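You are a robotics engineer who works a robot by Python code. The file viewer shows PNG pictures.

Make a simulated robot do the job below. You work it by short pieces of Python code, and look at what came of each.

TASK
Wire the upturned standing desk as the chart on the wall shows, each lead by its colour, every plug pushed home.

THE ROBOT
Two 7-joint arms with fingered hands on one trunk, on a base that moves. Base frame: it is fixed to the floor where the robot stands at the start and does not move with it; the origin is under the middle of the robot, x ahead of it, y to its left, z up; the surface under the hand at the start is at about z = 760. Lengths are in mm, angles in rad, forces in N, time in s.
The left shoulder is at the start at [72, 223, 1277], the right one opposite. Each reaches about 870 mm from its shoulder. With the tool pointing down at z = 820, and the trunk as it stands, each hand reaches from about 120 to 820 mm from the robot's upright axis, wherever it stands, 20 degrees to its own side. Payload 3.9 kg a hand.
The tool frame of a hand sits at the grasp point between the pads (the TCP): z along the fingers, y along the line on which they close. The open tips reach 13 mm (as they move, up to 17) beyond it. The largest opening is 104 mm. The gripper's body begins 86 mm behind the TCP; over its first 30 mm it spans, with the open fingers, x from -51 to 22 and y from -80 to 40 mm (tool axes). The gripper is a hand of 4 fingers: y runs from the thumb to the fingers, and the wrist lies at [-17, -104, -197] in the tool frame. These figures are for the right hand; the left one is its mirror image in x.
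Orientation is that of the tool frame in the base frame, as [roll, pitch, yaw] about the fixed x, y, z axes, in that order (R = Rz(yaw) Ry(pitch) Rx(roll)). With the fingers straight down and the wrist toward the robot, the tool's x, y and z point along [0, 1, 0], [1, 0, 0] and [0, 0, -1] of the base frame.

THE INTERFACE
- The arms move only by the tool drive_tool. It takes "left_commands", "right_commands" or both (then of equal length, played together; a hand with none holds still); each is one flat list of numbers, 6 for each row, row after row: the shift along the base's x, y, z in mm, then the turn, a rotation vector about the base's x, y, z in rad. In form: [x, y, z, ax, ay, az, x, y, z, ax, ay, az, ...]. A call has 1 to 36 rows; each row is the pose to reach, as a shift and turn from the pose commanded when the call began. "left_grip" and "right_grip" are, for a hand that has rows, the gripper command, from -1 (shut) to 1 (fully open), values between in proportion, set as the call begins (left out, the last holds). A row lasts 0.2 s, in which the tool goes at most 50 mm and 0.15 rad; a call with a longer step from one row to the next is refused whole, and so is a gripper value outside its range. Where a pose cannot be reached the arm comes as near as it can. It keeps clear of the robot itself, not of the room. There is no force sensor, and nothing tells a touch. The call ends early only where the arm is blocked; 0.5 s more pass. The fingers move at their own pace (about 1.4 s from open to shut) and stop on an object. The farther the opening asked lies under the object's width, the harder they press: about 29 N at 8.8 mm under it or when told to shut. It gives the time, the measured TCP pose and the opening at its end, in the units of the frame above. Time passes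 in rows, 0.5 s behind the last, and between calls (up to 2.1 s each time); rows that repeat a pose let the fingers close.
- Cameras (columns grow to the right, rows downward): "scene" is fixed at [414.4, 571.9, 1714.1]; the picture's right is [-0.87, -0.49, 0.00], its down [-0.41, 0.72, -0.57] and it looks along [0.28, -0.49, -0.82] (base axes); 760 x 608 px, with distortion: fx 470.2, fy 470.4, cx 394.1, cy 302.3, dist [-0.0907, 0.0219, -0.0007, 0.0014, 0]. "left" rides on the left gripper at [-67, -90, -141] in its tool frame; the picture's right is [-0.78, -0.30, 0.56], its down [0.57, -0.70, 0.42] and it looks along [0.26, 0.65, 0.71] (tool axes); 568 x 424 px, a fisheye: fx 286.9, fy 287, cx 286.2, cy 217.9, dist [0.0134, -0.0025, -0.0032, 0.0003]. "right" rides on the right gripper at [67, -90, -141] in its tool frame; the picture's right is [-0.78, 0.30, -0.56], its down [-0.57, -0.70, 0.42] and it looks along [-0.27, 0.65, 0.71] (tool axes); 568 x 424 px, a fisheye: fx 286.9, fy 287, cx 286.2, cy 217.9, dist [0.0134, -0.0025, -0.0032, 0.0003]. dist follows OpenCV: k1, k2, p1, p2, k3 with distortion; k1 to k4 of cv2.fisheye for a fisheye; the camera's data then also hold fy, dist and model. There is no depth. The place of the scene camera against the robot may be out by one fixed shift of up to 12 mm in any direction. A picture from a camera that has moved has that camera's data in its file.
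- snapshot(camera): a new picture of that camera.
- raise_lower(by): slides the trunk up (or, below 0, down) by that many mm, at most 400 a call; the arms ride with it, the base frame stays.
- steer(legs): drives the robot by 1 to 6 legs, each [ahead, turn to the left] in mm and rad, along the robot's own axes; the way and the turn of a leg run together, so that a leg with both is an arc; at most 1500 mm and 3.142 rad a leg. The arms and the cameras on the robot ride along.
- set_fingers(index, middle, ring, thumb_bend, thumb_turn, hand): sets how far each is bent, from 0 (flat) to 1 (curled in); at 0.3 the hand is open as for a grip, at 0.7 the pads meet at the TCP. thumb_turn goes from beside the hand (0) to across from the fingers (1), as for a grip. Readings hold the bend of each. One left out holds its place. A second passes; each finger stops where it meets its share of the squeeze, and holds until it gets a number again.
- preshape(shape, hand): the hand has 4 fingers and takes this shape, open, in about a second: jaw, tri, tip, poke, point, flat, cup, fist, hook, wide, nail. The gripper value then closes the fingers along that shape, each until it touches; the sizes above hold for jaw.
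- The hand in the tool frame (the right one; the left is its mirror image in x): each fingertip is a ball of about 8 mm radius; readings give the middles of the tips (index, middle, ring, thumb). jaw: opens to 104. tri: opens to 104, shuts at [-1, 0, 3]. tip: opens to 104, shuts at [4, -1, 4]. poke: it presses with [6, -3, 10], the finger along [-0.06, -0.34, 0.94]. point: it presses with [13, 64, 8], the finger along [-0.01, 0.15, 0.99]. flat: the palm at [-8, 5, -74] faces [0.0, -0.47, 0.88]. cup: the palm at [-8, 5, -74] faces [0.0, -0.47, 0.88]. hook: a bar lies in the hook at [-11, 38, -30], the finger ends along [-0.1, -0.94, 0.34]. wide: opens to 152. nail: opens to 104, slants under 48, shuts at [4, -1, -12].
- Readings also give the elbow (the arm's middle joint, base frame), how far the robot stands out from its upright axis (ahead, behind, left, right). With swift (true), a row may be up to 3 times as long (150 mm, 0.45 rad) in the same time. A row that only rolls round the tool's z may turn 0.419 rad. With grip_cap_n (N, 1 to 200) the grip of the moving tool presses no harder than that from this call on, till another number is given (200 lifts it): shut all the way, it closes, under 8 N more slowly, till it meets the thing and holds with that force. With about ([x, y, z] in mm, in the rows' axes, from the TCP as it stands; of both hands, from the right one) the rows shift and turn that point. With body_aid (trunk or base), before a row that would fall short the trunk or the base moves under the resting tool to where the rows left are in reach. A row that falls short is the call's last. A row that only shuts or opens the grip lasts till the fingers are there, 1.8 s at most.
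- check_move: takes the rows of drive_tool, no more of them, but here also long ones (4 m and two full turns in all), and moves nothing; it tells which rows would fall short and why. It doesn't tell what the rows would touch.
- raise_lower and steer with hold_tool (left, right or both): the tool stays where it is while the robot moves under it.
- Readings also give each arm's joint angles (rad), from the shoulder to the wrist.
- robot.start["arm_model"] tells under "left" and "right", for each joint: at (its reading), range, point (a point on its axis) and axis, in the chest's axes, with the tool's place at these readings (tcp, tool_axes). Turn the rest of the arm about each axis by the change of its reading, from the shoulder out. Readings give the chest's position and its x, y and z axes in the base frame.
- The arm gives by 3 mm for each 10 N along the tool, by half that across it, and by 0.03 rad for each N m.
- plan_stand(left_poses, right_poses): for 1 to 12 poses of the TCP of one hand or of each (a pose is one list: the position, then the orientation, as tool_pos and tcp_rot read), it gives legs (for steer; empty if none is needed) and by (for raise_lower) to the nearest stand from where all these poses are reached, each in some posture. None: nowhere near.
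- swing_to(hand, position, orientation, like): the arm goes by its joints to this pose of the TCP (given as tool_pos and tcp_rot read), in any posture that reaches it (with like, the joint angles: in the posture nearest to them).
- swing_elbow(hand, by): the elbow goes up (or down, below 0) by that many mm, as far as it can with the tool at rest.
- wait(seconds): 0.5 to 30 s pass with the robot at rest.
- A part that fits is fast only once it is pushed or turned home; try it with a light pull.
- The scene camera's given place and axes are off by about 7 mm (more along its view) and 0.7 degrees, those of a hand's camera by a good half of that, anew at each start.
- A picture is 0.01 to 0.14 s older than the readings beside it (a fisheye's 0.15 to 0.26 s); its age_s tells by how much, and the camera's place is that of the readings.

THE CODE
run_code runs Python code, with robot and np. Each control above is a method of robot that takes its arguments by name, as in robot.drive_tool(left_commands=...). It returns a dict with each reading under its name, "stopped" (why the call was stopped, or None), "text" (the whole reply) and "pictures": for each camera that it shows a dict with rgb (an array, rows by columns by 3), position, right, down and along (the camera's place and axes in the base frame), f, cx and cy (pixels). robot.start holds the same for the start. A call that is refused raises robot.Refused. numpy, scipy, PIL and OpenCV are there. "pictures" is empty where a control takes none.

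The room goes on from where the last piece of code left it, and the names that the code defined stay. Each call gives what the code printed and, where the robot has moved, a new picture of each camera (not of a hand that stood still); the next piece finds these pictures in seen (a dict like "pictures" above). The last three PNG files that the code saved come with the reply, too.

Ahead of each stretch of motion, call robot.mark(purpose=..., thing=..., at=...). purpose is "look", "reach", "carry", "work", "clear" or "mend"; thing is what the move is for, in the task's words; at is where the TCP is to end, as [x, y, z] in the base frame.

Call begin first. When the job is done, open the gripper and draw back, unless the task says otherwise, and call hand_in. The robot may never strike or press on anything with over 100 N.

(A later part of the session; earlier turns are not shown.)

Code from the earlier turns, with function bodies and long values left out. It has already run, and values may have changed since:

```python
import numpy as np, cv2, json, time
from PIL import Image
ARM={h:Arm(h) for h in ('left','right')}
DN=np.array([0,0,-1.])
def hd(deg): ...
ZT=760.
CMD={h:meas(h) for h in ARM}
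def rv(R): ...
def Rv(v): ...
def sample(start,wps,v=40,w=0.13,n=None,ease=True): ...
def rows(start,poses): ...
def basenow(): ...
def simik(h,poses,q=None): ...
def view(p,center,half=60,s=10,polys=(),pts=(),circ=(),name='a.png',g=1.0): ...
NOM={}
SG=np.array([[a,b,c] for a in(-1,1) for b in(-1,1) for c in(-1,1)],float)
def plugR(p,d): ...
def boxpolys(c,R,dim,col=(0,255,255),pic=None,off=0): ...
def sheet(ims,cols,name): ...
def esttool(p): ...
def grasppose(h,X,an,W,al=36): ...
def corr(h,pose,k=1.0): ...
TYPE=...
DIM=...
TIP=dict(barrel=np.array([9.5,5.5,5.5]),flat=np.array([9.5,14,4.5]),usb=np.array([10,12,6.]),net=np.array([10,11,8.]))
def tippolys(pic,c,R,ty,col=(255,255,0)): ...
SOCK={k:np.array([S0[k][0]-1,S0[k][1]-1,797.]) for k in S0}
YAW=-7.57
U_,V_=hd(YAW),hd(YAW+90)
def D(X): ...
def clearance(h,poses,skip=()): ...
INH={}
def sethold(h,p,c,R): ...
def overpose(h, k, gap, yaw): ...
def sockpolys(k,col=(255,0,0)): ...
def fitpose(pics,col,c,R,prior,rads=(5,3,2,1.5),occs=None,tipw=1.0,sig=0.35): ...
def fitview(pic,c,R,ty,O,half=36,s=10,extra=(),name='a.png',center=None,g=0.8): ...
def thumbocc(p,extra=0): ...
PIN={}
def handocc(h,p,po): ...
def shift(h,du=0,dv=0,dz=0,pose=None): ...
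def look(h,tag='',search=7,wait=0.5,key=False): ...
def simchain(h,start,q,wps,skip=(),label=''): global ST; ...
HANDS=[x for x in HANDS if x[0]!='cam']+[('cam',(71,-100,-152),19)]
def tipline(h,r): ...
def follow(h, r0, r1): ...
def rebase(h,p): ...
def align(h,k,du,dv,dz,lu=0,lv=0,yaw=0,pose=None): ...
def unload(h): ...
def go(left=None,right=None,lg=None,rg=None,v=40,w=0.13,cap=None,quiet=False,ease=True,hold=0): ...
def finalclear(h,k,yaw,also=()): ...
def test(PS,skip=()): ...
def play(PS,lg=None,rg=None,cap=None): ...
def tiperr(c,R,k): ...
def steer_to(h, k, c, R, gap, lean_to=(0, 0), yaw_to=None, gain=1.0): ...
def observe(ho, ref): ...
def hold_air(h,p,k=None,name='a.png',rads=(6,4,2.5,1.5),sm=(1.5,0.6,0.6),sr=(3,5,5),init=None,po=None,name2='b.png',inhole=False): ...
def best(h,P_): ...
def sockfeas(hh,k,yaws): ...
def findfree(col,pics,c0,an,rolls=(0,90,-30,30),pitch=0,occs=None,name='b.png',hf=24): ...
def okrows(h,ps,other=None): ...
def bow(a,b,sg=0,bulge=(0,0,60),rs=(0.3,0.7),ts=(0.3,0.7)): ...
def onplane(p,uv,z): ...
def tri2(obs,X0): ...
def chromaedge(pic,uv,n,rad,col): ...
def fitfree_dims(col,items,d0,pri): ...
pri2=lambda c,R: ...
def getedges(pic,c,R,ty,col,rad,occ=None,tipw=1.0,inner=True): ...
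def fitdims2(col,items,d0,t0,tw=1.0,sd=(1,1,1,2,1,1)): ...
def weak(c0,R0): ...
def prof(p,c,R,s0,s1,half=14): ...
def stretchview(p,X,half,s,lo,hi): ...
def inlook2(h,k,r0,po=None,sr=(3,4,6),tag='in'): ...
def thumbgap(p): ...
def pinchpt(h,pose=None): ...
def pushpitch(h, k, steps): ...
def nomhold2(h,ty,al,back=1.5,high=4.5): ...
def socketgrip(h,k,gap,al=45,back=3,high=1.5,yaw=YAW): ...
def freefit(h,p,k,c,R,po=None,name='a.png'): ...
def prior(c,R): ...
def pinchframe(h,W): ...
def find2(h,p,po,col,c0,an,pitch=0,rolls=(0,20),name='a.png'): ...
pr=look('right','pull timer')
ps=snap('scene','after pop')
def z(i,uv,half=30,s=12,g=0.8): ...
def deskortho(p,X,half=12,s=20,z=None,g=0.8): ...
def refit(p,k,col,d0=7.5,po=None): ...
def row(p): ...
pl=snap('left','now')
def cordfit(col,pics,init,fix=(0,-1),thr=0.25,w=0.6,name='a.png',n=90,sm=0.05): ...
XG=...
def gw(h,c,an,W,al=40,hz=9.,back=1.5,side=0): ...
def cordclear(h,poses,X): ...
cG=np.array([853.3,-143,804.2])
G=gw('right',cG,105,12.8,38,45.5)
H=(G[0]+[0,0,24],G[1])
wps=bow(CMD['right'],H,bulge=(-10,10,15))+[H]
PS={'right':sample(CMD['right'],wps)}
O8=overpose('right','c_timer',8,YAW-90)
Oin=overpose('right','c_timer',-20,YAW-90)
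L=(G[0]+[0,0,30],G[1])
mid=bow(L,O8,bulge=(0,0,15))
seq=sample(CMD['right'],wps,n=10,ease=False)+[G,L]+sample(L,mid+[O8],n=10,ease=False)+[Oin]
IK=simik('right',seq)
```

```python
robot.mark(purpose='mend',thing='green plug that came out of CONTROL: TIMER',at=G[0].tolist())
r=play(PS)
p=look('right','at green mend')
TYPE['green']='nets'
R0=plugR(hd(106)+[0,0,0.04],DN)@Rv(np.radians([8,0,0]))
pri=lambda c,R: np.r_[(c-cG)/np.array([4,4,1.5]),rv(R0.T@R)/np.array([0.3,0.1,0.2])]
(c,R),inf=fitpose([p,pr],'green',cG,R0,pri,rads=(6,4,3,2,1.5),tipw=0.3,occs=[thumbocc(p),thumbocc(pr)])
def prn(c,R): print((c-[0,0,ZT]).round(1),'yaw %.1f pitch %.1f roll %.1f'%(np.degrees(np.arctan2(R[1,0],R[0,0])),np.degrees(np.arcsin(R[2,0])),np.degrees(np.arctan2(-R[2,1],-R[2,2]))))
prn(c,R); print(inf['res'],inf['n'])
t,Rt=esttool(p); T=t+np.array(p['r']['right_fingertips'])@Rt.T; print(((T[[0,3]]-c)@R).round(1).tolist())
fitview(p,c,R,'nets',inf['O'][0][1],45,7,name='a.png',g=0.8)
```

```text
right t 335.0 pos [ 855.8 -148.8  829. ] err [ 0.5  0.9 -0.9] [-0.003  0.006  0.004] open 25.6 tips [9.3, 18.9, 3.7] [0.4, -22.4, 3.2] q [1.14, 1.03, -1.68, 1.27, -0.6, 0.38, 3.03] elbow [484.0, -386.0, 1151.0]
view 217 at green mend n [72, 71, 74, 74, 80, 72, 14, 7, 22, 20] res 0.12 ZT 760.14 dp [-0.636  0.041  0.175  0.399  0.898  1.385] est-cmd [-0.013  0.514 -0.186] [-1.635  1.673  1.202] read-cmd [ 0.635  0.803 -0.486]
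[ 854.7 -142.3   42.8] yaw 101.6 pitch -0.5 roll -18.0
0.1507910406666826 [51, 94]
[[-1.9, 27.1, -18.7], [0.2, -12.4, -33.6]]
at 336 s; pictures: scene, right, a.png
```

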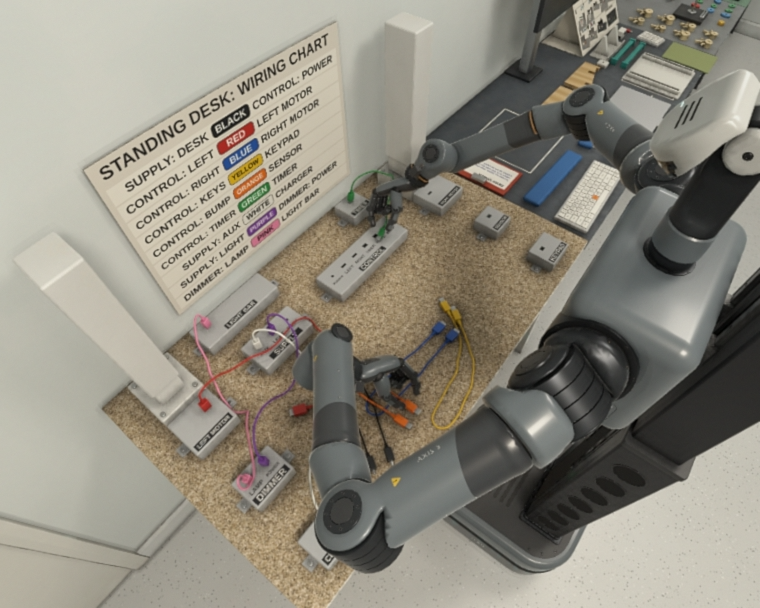

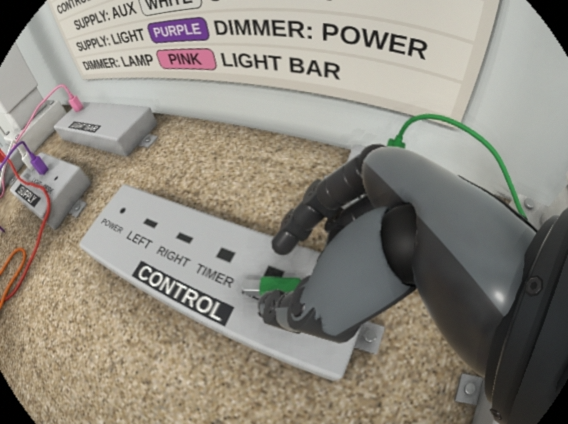

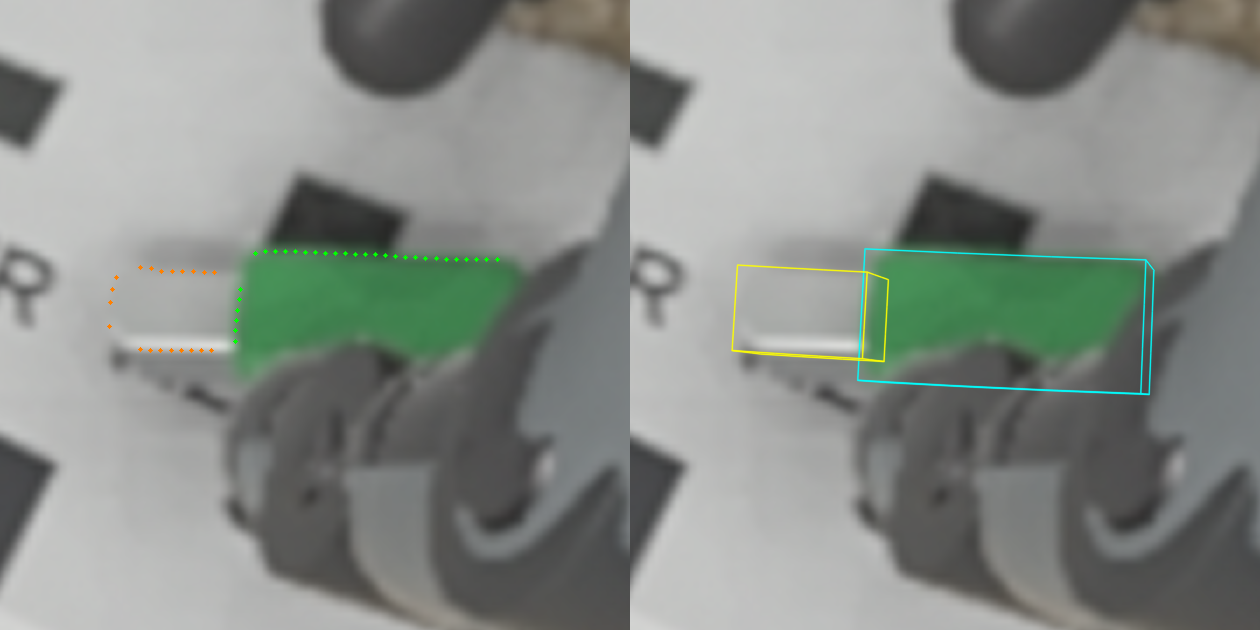

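```python
R0=plugR(hd(102),DN)@Rv(np.radians([3,0,0])); c0=np.array([854.2,-142.5,ZT+43.8])
pri=lambda c,R: np.r_[(c-c0)/np.array([4,4,0.4]),rv(R0.T@R)/np.array([0.05,0.05,0.2])]
(c,R),inf=fitpose([p,pr],'green',c0,R0,pri,rads=(3,2,1.5),tipw=0.3,occs=[thumbocc(p),thumbocc(pr)]); prn(c,R)
cG,RG=c,R; an=np.degrees(np.arctan2(R[1,0],R[0,0]))
G=corr('right',gw('right',cG,an,12.8,38,45.3,back=3.0))
INH['right']=nomhold2('right','nets',38,3,1.5)
O8=overpose('right','c_timer',8,YAW-90); Oin=overpose('right','c_timer',-20,YAW-90); L=(G[0]+[0,0,30],G[1])
seq=[G,L]+sample(L,bow(L,O8,bulge=(0,0,15))+[O8],n=14,ease=False)+[Oin]
print(okrows('right',seq)); print(ARM['right'].rng.T)
```

```text
[ 851.9 -143.8   44.9] yaw 101.4 pitch -0.7 roll 6.7
(True, 'every row is in reach\nright')
[[-1.152 -0.401 -2.566  0.035 -2.862 -2.007 -3.002]
 [ 2.967  2.566  2.566  2.513  2.862  2.007  3.002]]
at 336 s; pictures: scene
```

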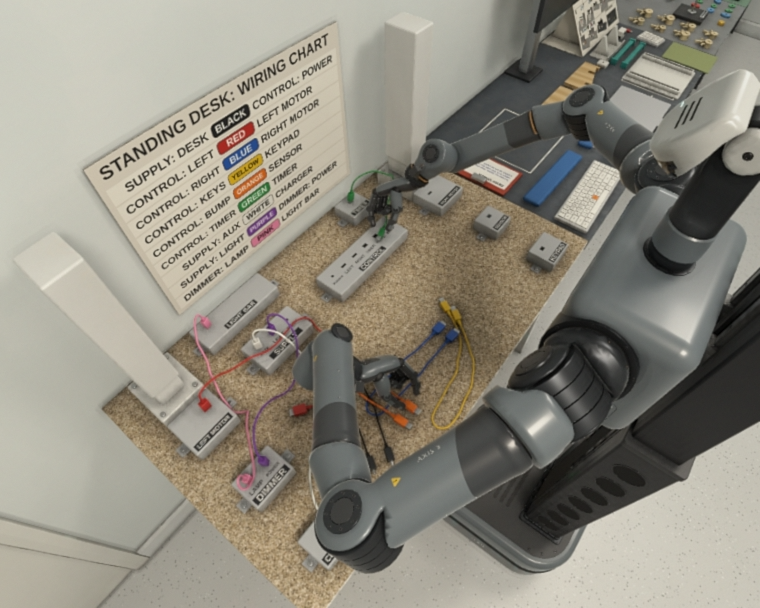

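```python
cG=np.array([852.5,-143.5,ZT+44.2]); G=corr('right',gw('right',cG,102,12.8,38,45.3,back=3.0))
r=go(right=[G],v=14)
r=go(right=[G],rg=-1,cap=16,hold=1)
p=look('right','closed green mend')
R0=plugR(hd(102),DN)
pri=lambda c,R: np.r_[((c+(SG*(DIM['nets']/2-0.5))@R.T)[:,2].min()-0.5-ZT-36)/0.5,R[2,0]/0.05,R[2,1]/0.15]
(c,R),inf=fitpose([p],'green',cG,R0,pri,rads=(5,3,2,1.5),occs=[thumbocc(p)],tipw=0.4); prn(c,R); print(inf['res'],inf['n'])
sethold('right',p,c,R); PIN['right']=dict(col='green'); rebase('right',p)
fitview(p,c,R,'nets',inf['O'][0][1],40,8,name='a.png',g=0.8)
```

```text
right t 336.4 pos [ 854.7 -151.8  807.5] err [0.3 0.5 1.6] [ 0.002 -0.001  0.   ] open 25.7 tips [9.3, 18.9, 3.7] [0.4, -22.4, 3.2] q [1.12, 1.01, -1.72, 1.28, -0.52, 0.29, 2.99] elbow [487.0, -385.0, 1140.0]
right t 338.1 pos [ 855.5 -149.5  808.2] err [1.1 2.8 2.3] [0.002 0.001 0.002] open 5.2 tips [8.3, 15.1, 4.1] [-1.2, -7.5, 2.6] q [1.13, 1.01, -1.72, 1.28, -0.52, 0.29, 2.99] elbow [487.0, -385.0, 1137.0]
view 218 closed green mend n [64, 61, 74, 73, 62, 60, 12, 17, 19, 17] res 0.12 ZT 760.12 dp [-0.688  0.369  0.566  0.753  1.087  0.295] est-cmd [0.094 2.806 2.686] [2.534 0.408 3.053] read-cmd [1.165 2.978 2.539]
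[ 919.7 -129.4   43.6] yaw 115.7 pitch 0.4 roll 0.3
0.41846168409211193 [32]
in hand [23.248 63.408 10.69 ] tips in plug frame [ 10.487 -49.768  -3.707] [ 13.525 -73.253  -1.236]
pinch in plug frame [ 12.006 -61.51   -2.471]
at 339 s; pictures: scene, right, a.png
```

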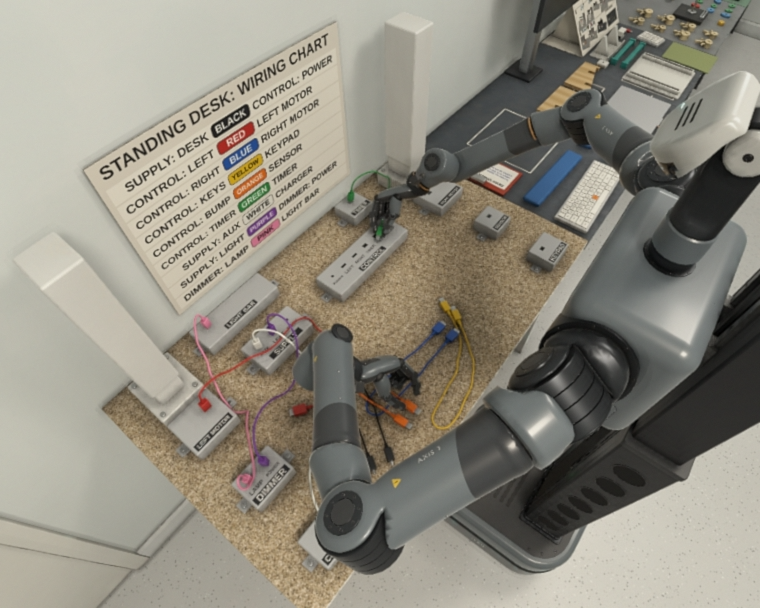

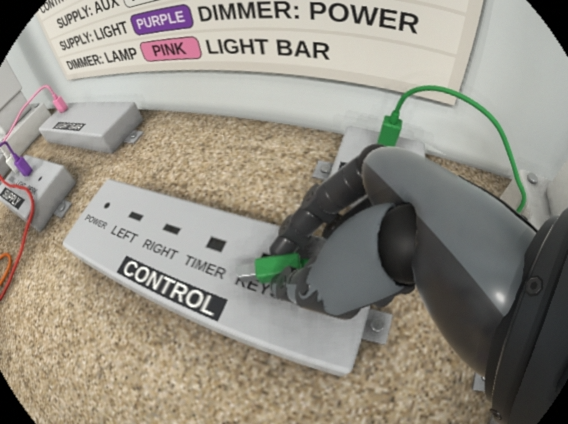

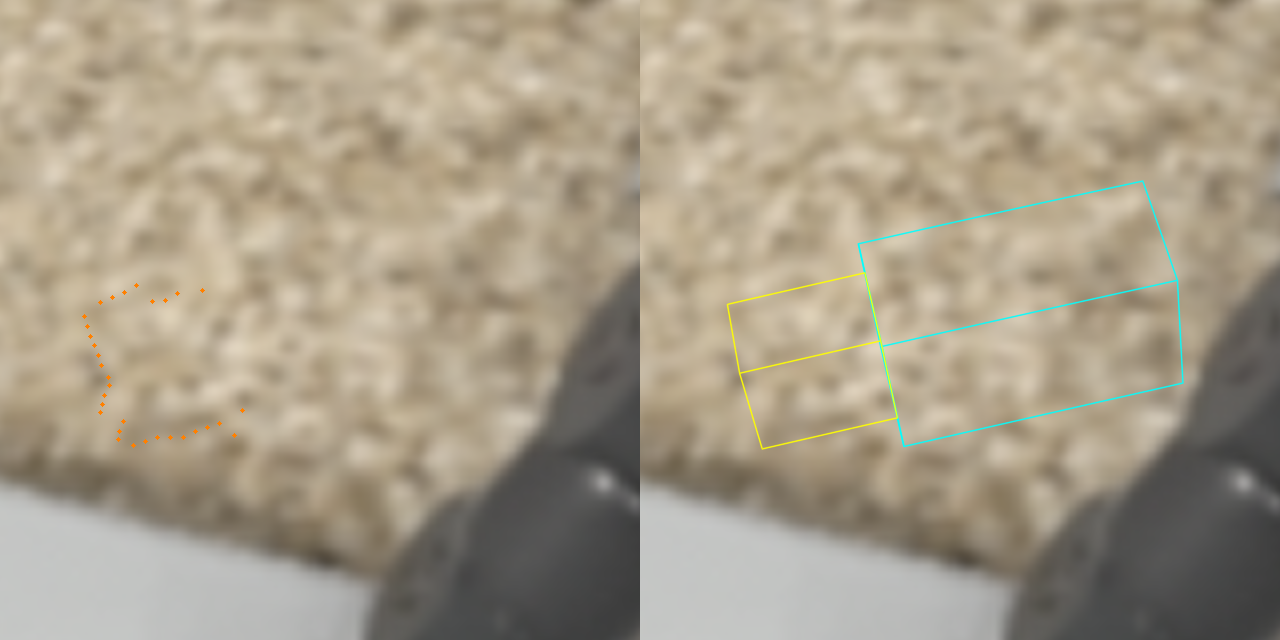

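```python
a_=onplane(p,(240,272),ZT+36+12); b_=onplane(p,(298,260),ZT+36+14); print(a_,b_,np.degrees(np.arctan2(*(a_-b_)[[1,0]])))
t,Rt=esttool(p); T=t+np.array(p['r']['right_fingertips'])@Rt.T; print(T[[0,3]]-[0,0,ZT+36])
best_=[]
for ro in (-15,0,15):
    c0=np.array([853.5,-142,ZT+44.2]); R0=plugR(hd(117),DN)@Rv(np.radians([ro,0,0]))
    pri=lambda c,R: np.r_[((c+(SG*(DIM['nets']/2-0.5))@R.T)[:,2].min()-0.5-ZT-36)/0.5,R[2,0]/0.05,rv(R0.T@R)[0]/0.15,(c-c0)[:2]/4]
    (c,R),inf=fitpose([p],'green',c0,R0,pri,rads=(5,3,2,1.5),occs=[thumbocc(p)],tipw=0.3); prn(c,R); print(inf['res'],inf['n'],((T[[0,3]]-c)@R).round(1).tolist()); best_.append((c,R,inf))
Image.fromarray(np.vstack([fitview(p,c,R,'nets',inf['O'][0][1],40,6,name=None,g=0.8) for c,R,inf in best_])).save('a.png')
```

```text
[ 849.748 -120.465  808.115] [ 863.847 -154.499  810.115] 112.50157474457735
[[ 870.359 -141.559   11.723]
 [ 847.866 -149.016    9.418]]
[ 854.7 -144.2   45.2] yaw 118.9 pitch 0.1 roll -20.7
0.6588865987244978 [33] [[-5.3, 14.9, 2.9], [-0.9, -7.7, -3.2]]
[ 854.1 -145.    44.2] yaw 118.4 pitch -0.0 roll -7.7
0.6014503305806169 [31] [[-4.8, 16.3, -1.4], [-0.6, -7.2, -2.2]]
[ 857.4 -143.    44.6] yaw 110.1 pitch -0.5 roll 11.1
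0.1334022376352329 [78] [[-3.2, 11.9, -5.4], [-2.4, -10.9, 1.4]]
at 339 s; pictures: a.png
```

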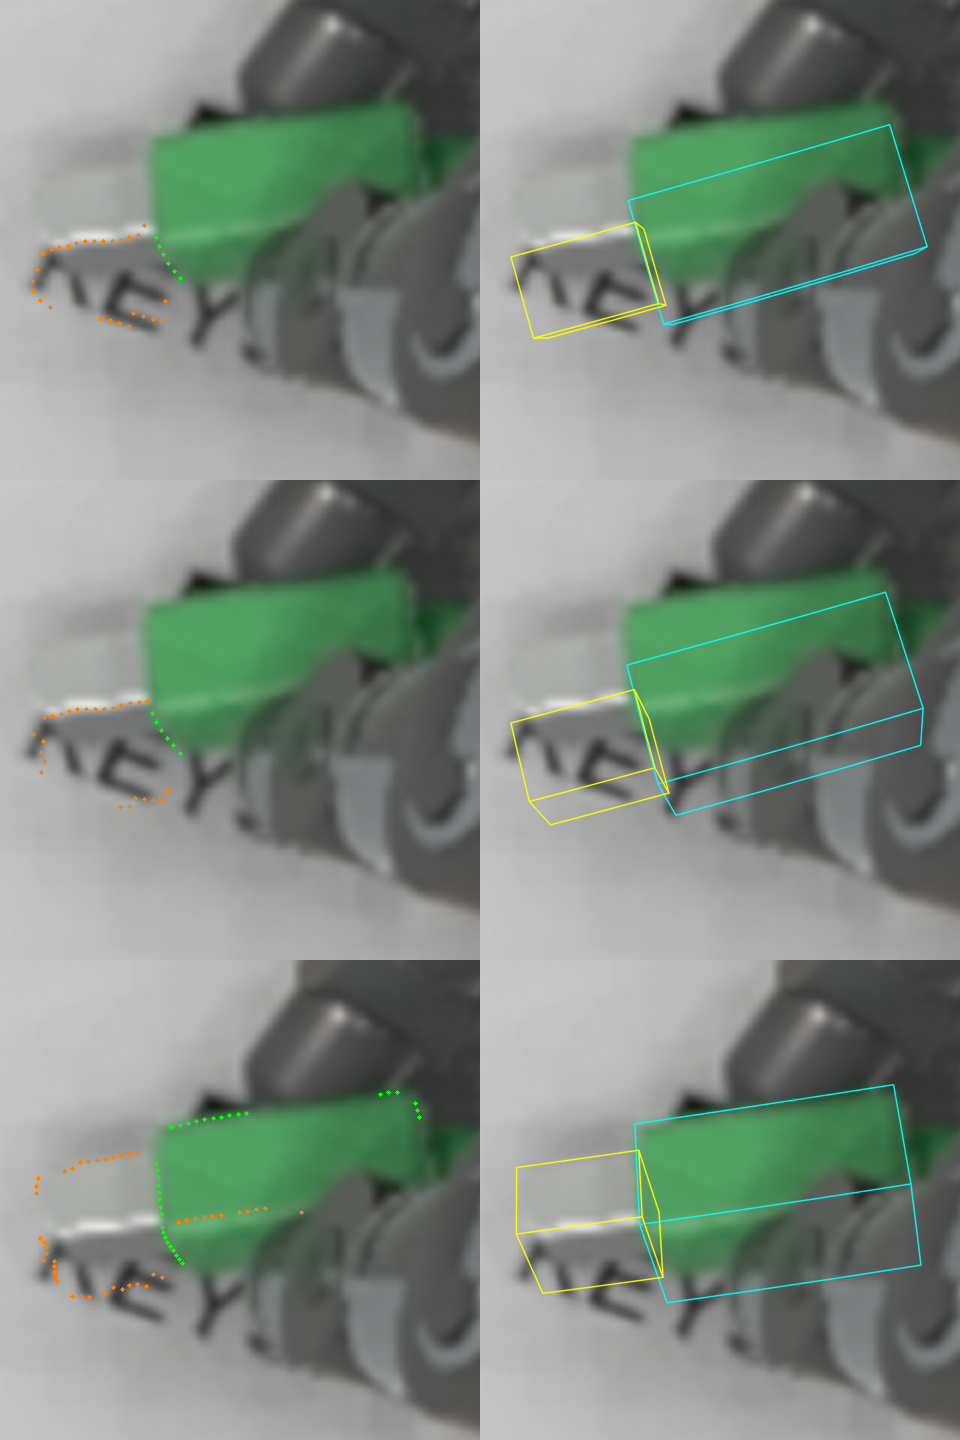

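```python
c0=np.array([857.4,-143,ZT+43.8]); R0=plugR(hd(110),DN)@Rv(np.radians([0,0,0]))
pri=lambda c,R: np.r_[((c+(SG*(DIM['nets']/2-0.5))@R.T)[:,2].min()-0.5-ZT-36)/0.5,R[2,0]/0.04,rv(R0.T@R)[0]/0.12,(c-c0)[:2]/4]
(c,R),inf=fitpose([p],'green',c0,R0,pri,rads=(3,2.5,2,1.5),occs=[thumbocc(p)],tipw=0); prn(c,R); print(inf['res'],inf['n'])
sethold('right',p,c,R); PIN['right']=dict(col='green'); rebase('right',p); r_hold=p['r']
fitview(p,c,R,'nets',inf['O'][0][1],40,8,name='a.png',g=0.8)
O8=overpose('right','c_timer',8,YAW-90); Oin=overpose('right','c_timer',-20,YAW-90); L=(CMD['right'][0]+[0,4,28],CMD['right'][1])
wps=[L]+bow(L,O8,bulge=(0,0,18))+[O8]
PS={'right':sample(CMD['right'],wps)}; test(PS); print(okrows('right',PS['right']+[Oin])); finalclear('right','c_timer',YAW-90)
```

```text
[ 858.6 -142.6   44.4] yaw 109.2 pitch -1.4 roll -7.7
0.10461401358588676 [49]
in hand [3.655 4.111 7.049] tips in plug frame [-2.995 11.801 -1.673] [ -2.591 -11.988  -2.555]
pinch in plug frame [-2.793 -0.093 -2.114]
right
 clear: [('ringPIP', (27.9, 'control', 0)), ('thumbIP', (30.1, 'control', 14)), ('idxDIP', (33.0, 'control', 0)), ('midPIP', (37.0, 'control', 0)), ('cam', (40.3, 'control', 14))]
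 ik: maxerr 0.0 0.000 minmargin 0.12 qend [ 1.379  0.008 -2.03   0.879  0.812 -1.767  1.624] elbow [ 571. -116. 1104.]
  15 rows; every row is in reach
(True, 'every row is in reach\nright')
right c_timer -97.57 [('thumbIP|control', 13.1), ('idxDIP|control', 26.1), ('thumbbase|control', 26.5), ('cam|control', 27.4)] cam [822. 202.] 31 | ik [(0.22, [0.93, -0.18, -1.09, 0.48, -0.38, -1.69, 1.26])]
at 339 s; pictures: scene, a.png
```

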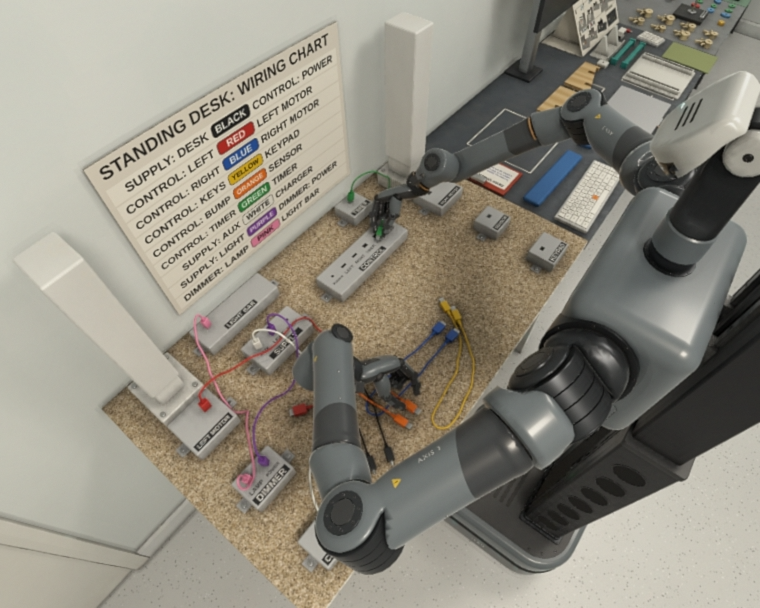

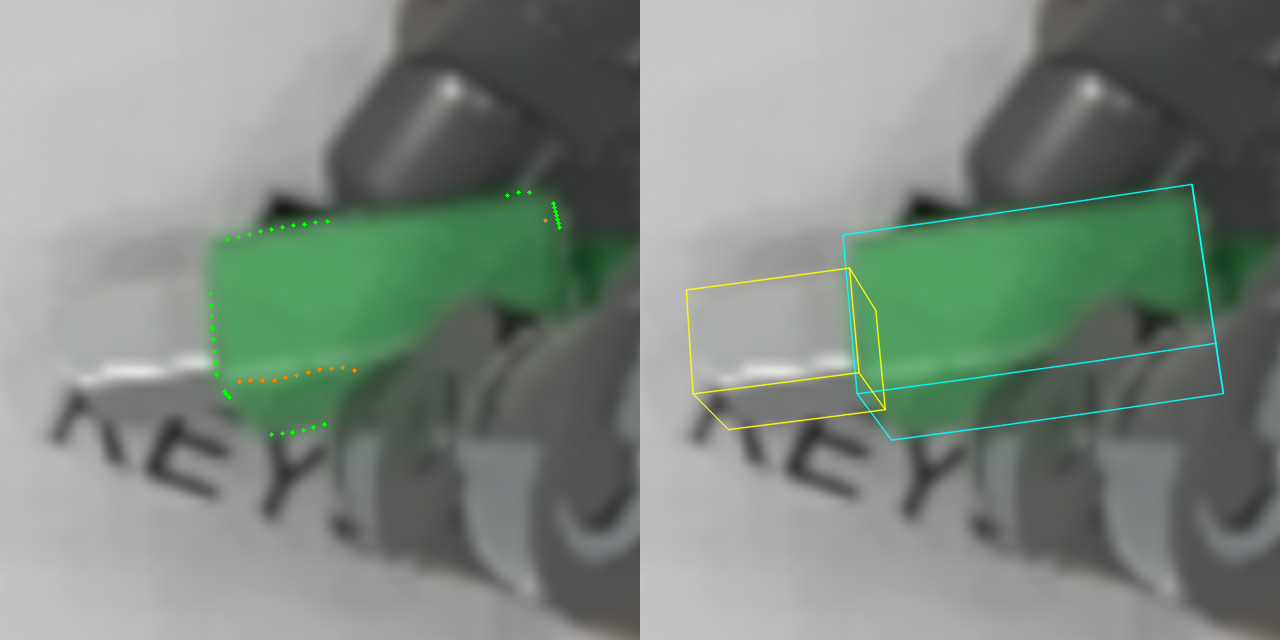

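```python
R=R@Rv(np.radians([3.5,0,0])); sethold('right',p,c,R); rebase('right',p)
O8=overpose('right','c_timer',8,YAW-90); wps=[L]+bow(L,O8,bulge=(0,0,18))+[O8]; PS={'right':sample(CMD['right'],wps)}
robot.mark(purpose='mend',thing='green plug back to CONTROL: TIMER',at=O8[0].tolist())
r=play(PS)
p=look('right','over c_timer 2'); INH['right']=follow('right',r_hold,p['r']); rebase('right',p)
c,R=hold_air('right',p,'c_timer')
```

```text
in hand [3.655 4.111 7.049] tips in plug frame [-2.995 11.677 -2.39 ] [ -2.591 -12.122  -1.819]
pinch in plug frame [-2.793 -0.222 -2.105]
right t 342.4 pos [867.  -85.7 837.4] err [0.6 1.2 1.3] [-0.     0.002 -0.004] open 6.0 tips [8.3, 15.1, 4.1] [0.0, -7.1, 2.5] q [1.54, -0.0, -2.25, 1.02, 1.05, -1.66, 1.74] elbow [579.0, -105.0, 1142.0]
view 219 over c_timer 2 n [104, 32, 91, 83, 24, 15, 31, 21] res 0.28 ZT 760.11 dp [-0.278 -0.811 -0.253 -2.153  0.973 -0.389] est-cmd [0.613 0.001 0.373] [-1.876  2.408 -0.618] read-cmd [0.421 1.109 0.773]
pinch in plug frame [-2.793 -0.222 -2.105]
 own res 0.16 [85] turn in hand [-2.8 -3.9  5.3] slip [-0.33 -0.22 -0.25] sd tip [0.08 0.2  0.4 ] sd rot [0.7 0.7 0.4]
    tip-socket: u 5.39 v -1.34 up 7.89 gap under body 20.99 lean u 8.9 v -4.4 deg yaw-desk -93.1
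at 343 s; pictures: scene, right, a.png
```

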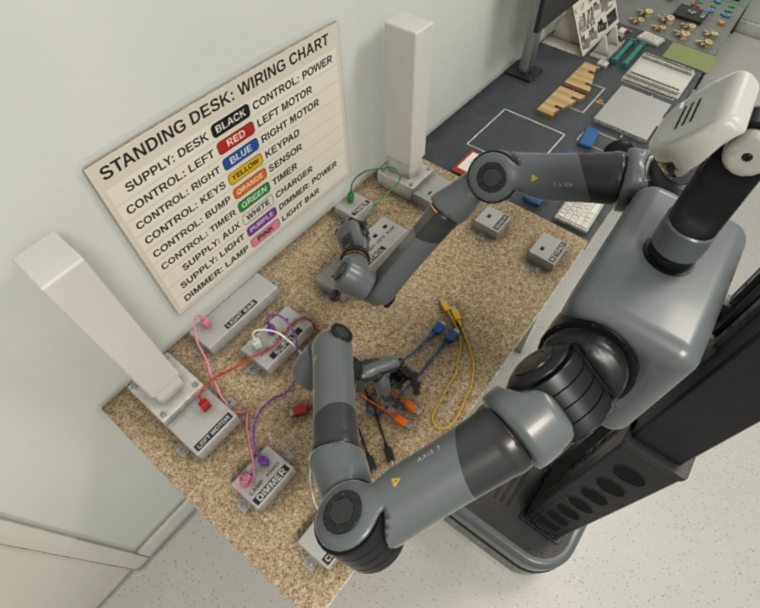

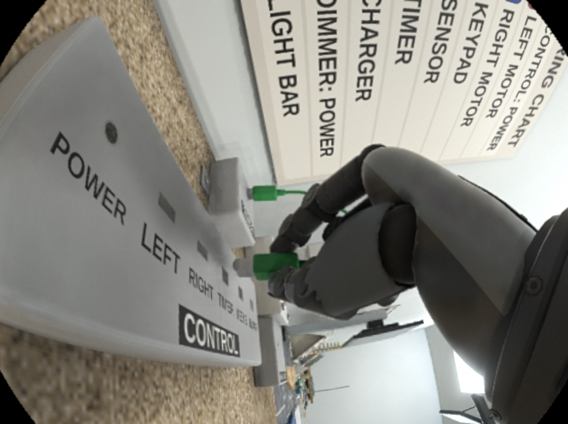

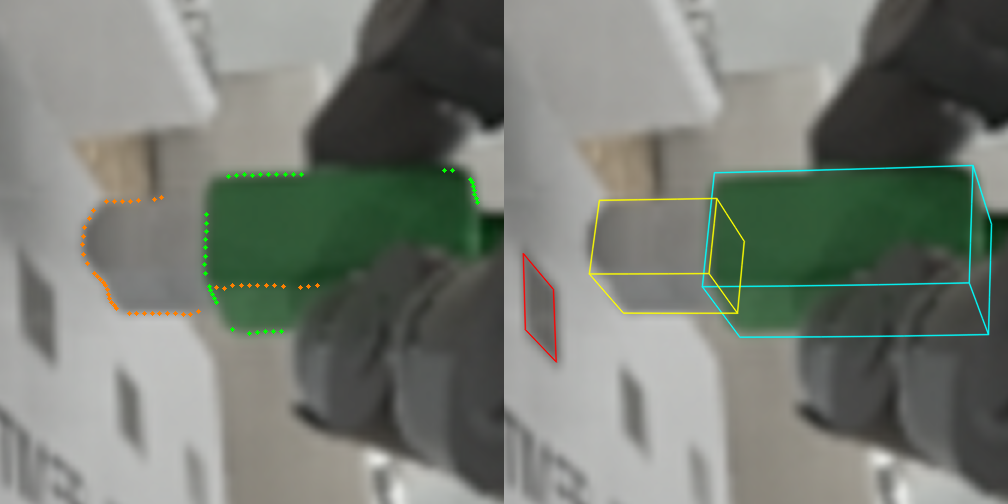

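```python
r0=p['r']; rebase('right',p)
A=steer_to('right','c_timer',c,R,2.5,lean_to=(0,-1.5),yaw_to=-90)
print(okrows('right',[A,shift('right',0,0,-22,A)])[0])
r=go(right=[A],v=8,w=0.05)
p=look('right','at c_timer 2'); INH['right']=follow('right',r0,p['r']); rebase('right',p)
c,R=hold_air('right',p,'c_timer')
q=observe('left',pl); view(q,SOCK['c_timer']+[0,0,15],25,12,name='b.png',polys=boxpolys(c,R,DIM['nets'],pic=q)+sockpolys('c_timer'));
```

```text
pinch in plug frame [-3.123 -0.44  -2.351]
True
right t 344.8 pos [868.1 -85.9 832.6] err [2.3 1.6 0.4] [ 0.001 -0.    -0.004] open 4.5 tips [8.3, 15.1, 4.1] [-1.0, -6.6, 3.1] q [1.53, 0.1, -2.12, 1.1, 0.99, -1.62, 1.59] elbow [589.0, -130.0, 1146.0]
view 220 at c_timer 2 n [128, 10, 43, 8, 104, 108, 23, 15, 30, 21] res 0.22 ZT 760.10 dp [-0.813 -1.144 -0.208 -2.125  0.437 -1.148] est-cmd [1.025 0.241 0.543] [-2.652 -0.697 -4.375] read-cmd [2.155 1.567 0.281]
pinch in plug frame [-3.123 -0.44  -2.351]
 own res 0.20 [88] turn in hand [-2.1  0.1 -4.8] slip [ 0.56 -0.12  0.07] sd tip [0.11 0.16 0.43] sd rot [0.6 0.8 0.4]
    tip-socket: u -2.10 v -0.19 up 3.52 gap under body 16.62 lean u -5.5 v -1.5 deg yaw-desk -84.9
at 346 s; pictures: scene, right, a.png, b.png
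```

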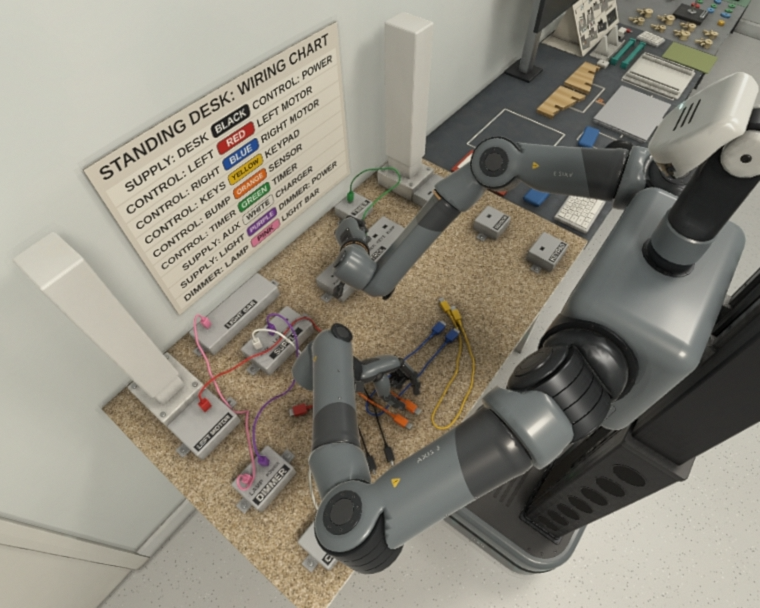

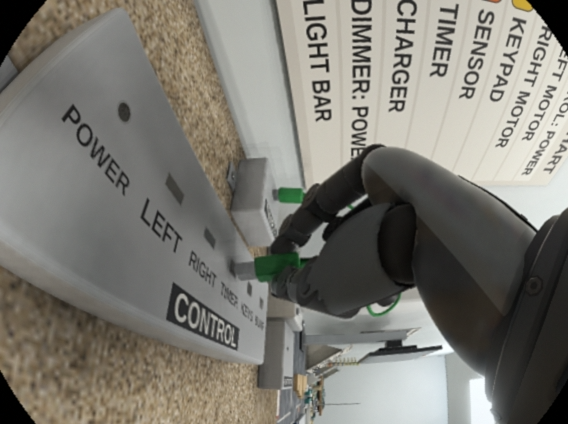

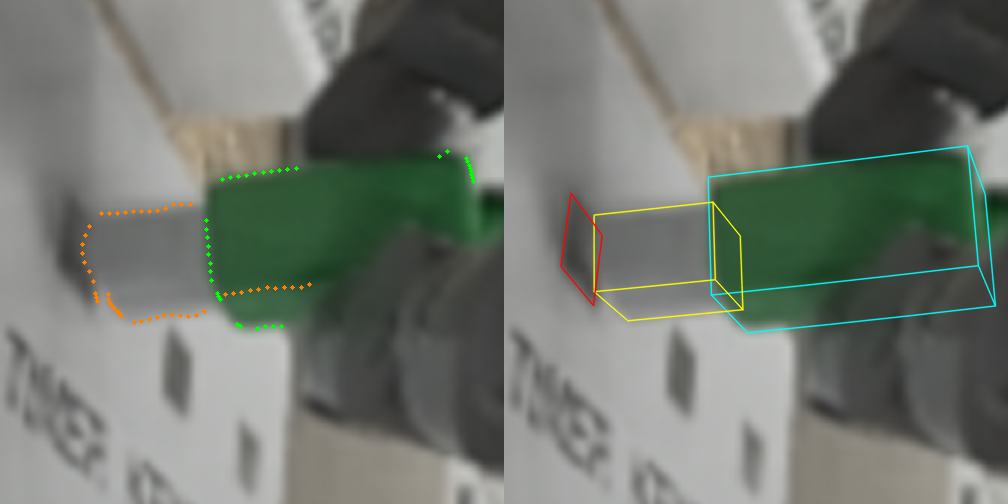

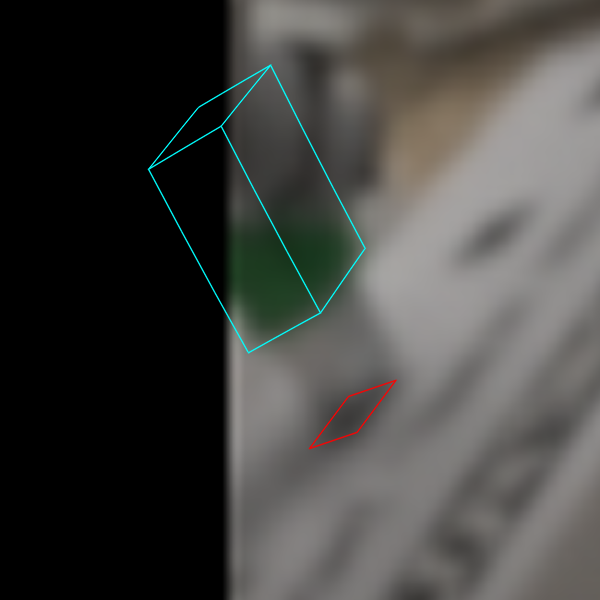

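```python
r0=p['r']; rebase('right',p)
A=steer_to('right','c_timer',c,R,1.5,lean_to=(0,-0.5),yaw_to=-87.5)
r=go(right=[A],v=8,w=0.05)
p=look('right','at c_timer 3'); INH['right']=follow('right',r0,p['r']); rebase('right',p)
c,R=hold_air('right',p,'c_timer')
```

```text
pinch in plug frame [-2.563 -0.561 -2.283]
right t 346.8 pos [866.  -86.5 829.9] err [1.  1.  0.1] [-0.    -0.002  0.002] open 5.4 tips [8.3, 15.1, 4.1] [-2.5, -5.8, 3.1] q [1.51, 0.09, -2.13, 1.09, 0.96, -1.66, 1.7] elbow [586.0, -129.0, 1142.0]
view 222 at c_timer 3 n [119, 37, 8, 8, 103, 95, 26, 17, 32, 20] res 0.25 ZT 760.09 dp [-0.338 -0.526  0.145 -2.361 -0.759 -0.494] est-cmd [0.823 0.398 0.231] [-3.115 -1.503  3.337] read-cmd [1.144 0.66  0.081]
pinch in plug frame [-2.563 -0.561 -2.283]
 own res 0.18 [80] turn in hand [ 0.8  8.7 -0.5] slip [-0.96  0.07  0.25] sd tip [0.19 0.31 1.03] sd rot [0.6 2.  0.7]
    tip-socket: u -2.37 v 4.37 up 0.90 gap under body 14.00 lean u -4.2 v 8.0 deg yaw-desk -85.6
at 347 s; pictures: scene, right, a.png
```

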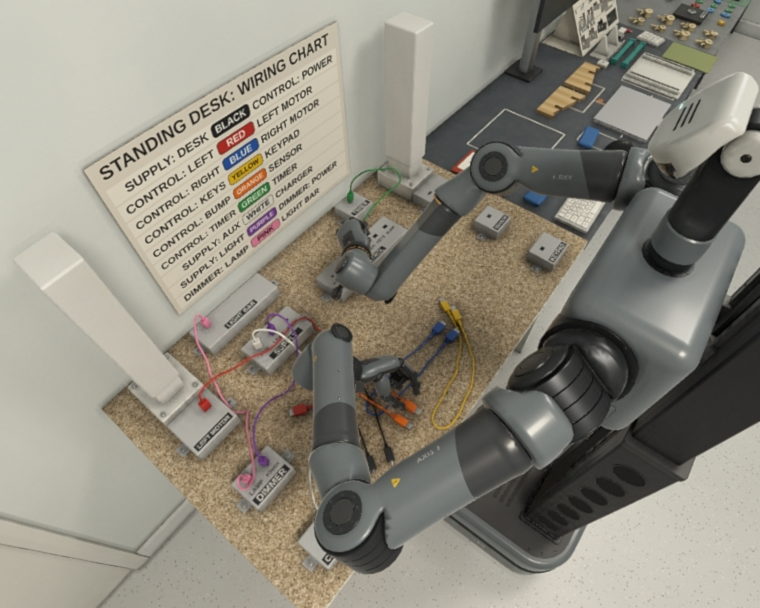

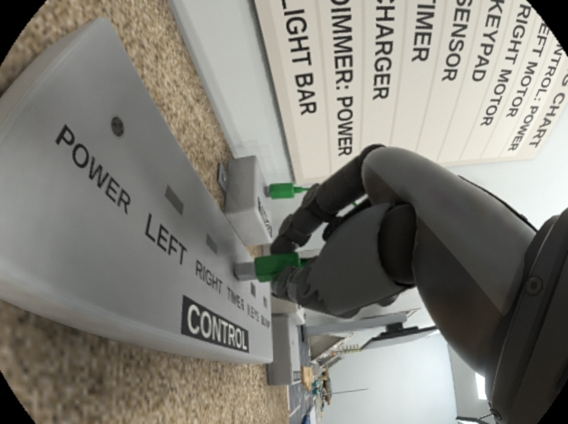

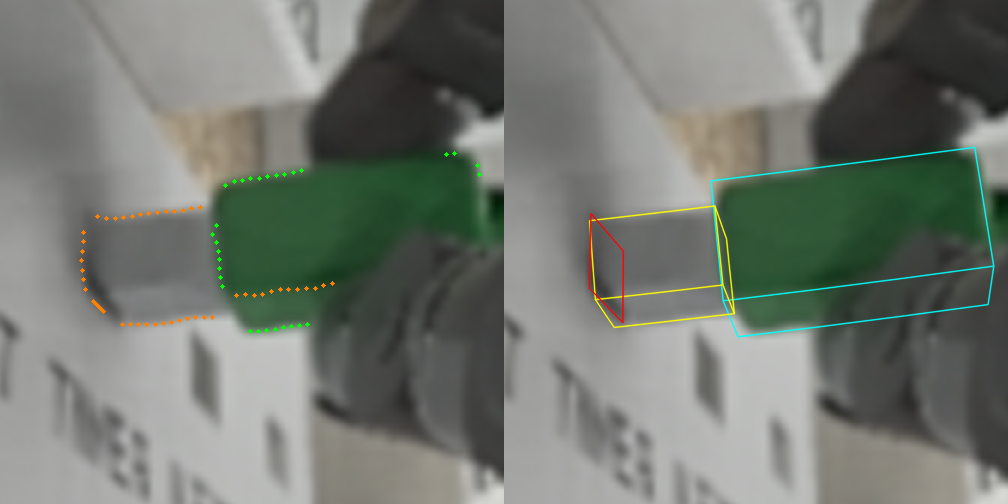

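```python
q=observe('left',pl)
INH['right']=(INH['right'][0],PIN['right']['R']); INH['right']=(tipline('right',p['r'])[0]-PIN['right']['R']@PIN['right']['mid'],PIN['right']['R'])
c,R=hold_air('right',p,'c_timer',sr=(3,2,5),name=None)
ims=[view(p,SOCK['c_timer']+[0,0,12],26,12,name=None,g=0.8)[0],view(p,SOCK['c_timer']+[0,0,12],26,12,name=None,g=0.8,polys=boxpolys(c,R,DIM['nets'],pic=p)+tippolys(p,c,R,'nets')+sockpolys('c_timer'))[0],
 view(q,SOCK['c_timer']+[0,0,10],13,24,name=None,g=0.7)[0],view(q,SOCK['c_timer']+[0,0,10],13,24,name=None,g=0.7,polys=boxpolys(c,R,DIM['nets'],pic=q)+tippolys(q,c,R,'nets')+sockpolys('c_timer'))[0]]
sheet(ims,2,'b.png'); print(D(p['position']),D(SOCK['c_timer']),p['position'][2]-ZT-36,D(q['position']))
```

```text
own res 0.22 [75] turn in hand [1.2 4.9 0.6] slip [-0.86  0.13  0.49] sd tip [0.21 0.26 0.85] sd rot [0.6 1.5 0.5]
    tip-socket: u -1.70 v 2.63 up 0.90 gap under body 14.00 lean u -2.8 v 4.3 deg yaw-desk -85.7
[809.89  191.033] [876.058  23.67 ] 55.408518968884664 [577.751 378.314]
at 347 s; pictures: b.png
```

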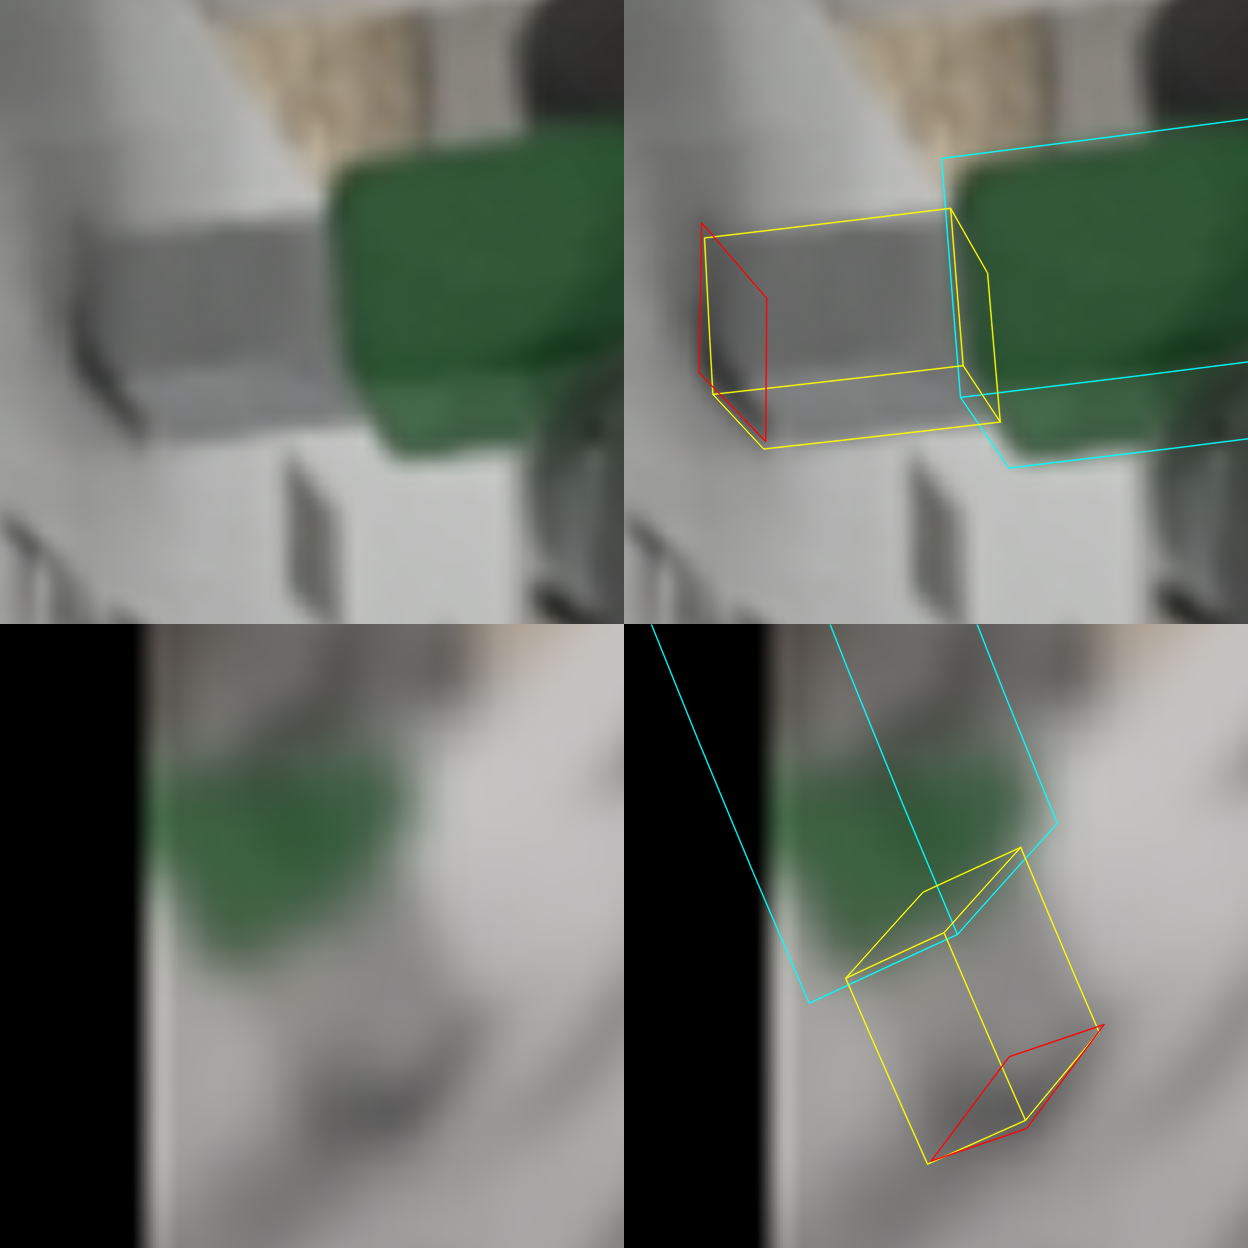

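```python
r0=p['r']
A=align('right','c_timer',0.7,-1.2,0,lu=2.5); B_=shift('right',0,0,-3.8,A)
robot.mark(purpose='mend',thing='push green plug into CONTROL: TIMER',at=B_[0].tolist())
r=go(right=[A,B_],v=2.5,w=0.04,ease=False)
p=look('right','in c_timer 2')
def holefit(h,p,k,yaw,d0,name='a.png',tipw=0.3,sr=(4,5,12),po=None,init=None):
    col=PIN[h]['col']; ty=TYPE[col]; R0=plugR(DN,hd(yaw)); c0=SOCK[k]+[0,0,TIP[ty][0]-d0+DIM[ty][0]/2]
    def prior(c,R):
        q=c+R[:,0]*(SOCK[k][2]-c[2])/R[2,0]; return np.r_[(q-SOCK[k])[:2]/0.5,rv(R0.T@R)/np.radians(sr)]
    P=[p]+([po] if po is not None else []); oc=[thumbocc(p)]+([handocc(h,p,po)] if po is not None else [])
    (c,R),inf=fitpose(P,col,*((c0,R0) if init is None else init),prior,rads=(5,3,2,1.5),occs=oc,tipw=tipw)
    e,ln,yw=tiperr(c,R,k); d=np.array(p['r'][h+'_tool_pos'])-p['cmd'][0]; t,Rt=esttool(p); T=t+np.array(p['r'][h+'_fingertips'])@Rt.T
    print(' ',p['id'],'depth %.2f'%-e[2],'off',e[:2].round(1),'lean',ln.round(1),'yaw %.1f'%yw,'defl(u,v,z)',np.round([d@U_,d@V_,d[2]],1),'res %.2f'%inf['res'],inf['n'],'tips',((T[[0,3]]-c)@R).round(1).tolist())
    INH[h]=(Rt.T@(c-t),Rt.T@R)
    if name: fitview(p,c,R,ty,inf['O'][0][1],36,8,extra=sockpolys(k),name=name,center=c+R[:,0]*6,g=0.7)
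    return c,R
c,R=holefit('right',p,'c_timer',YAW-90,2.5)
```

```text
right t 348.4 pos [865.4 -88.  826.4] err [1.4 0.5 0.7] [ 0.005 -0.003  0.003] open 5.4 tips [8.3, 15.1, 4.1] [-2.5, -5.8, 3.1] q [1.5, 0.08, -2.14, 1.09, 0.93, -1.66, 1.75] elbow [584.0, -130.0, 1135.0]
view 224 in c_timer 2 n [106, 33, 86, 93, 25, 17, 29, 20] res 0.27 ZT 760.09 dp [-0.556 -0.118 -0.062 -1.742  0.592 -0.302] est-cmd [ 1.142 -0.207  0.828] [ 0.574 -2.898  3.444] read-cmd [1.268 0.548 0.791]
  224 depth 2.08 off [0.3 0.1] lean [2.1 2.9] yaw -84.9 defl(u,v,z) [1.2 0.7 0.8] res 0.13 [66] tips [[-2.7, 11.6, -1.3], [-2.5, -13.1, -2.8]]
at 349 s; pictures: scene, right, a.png
```

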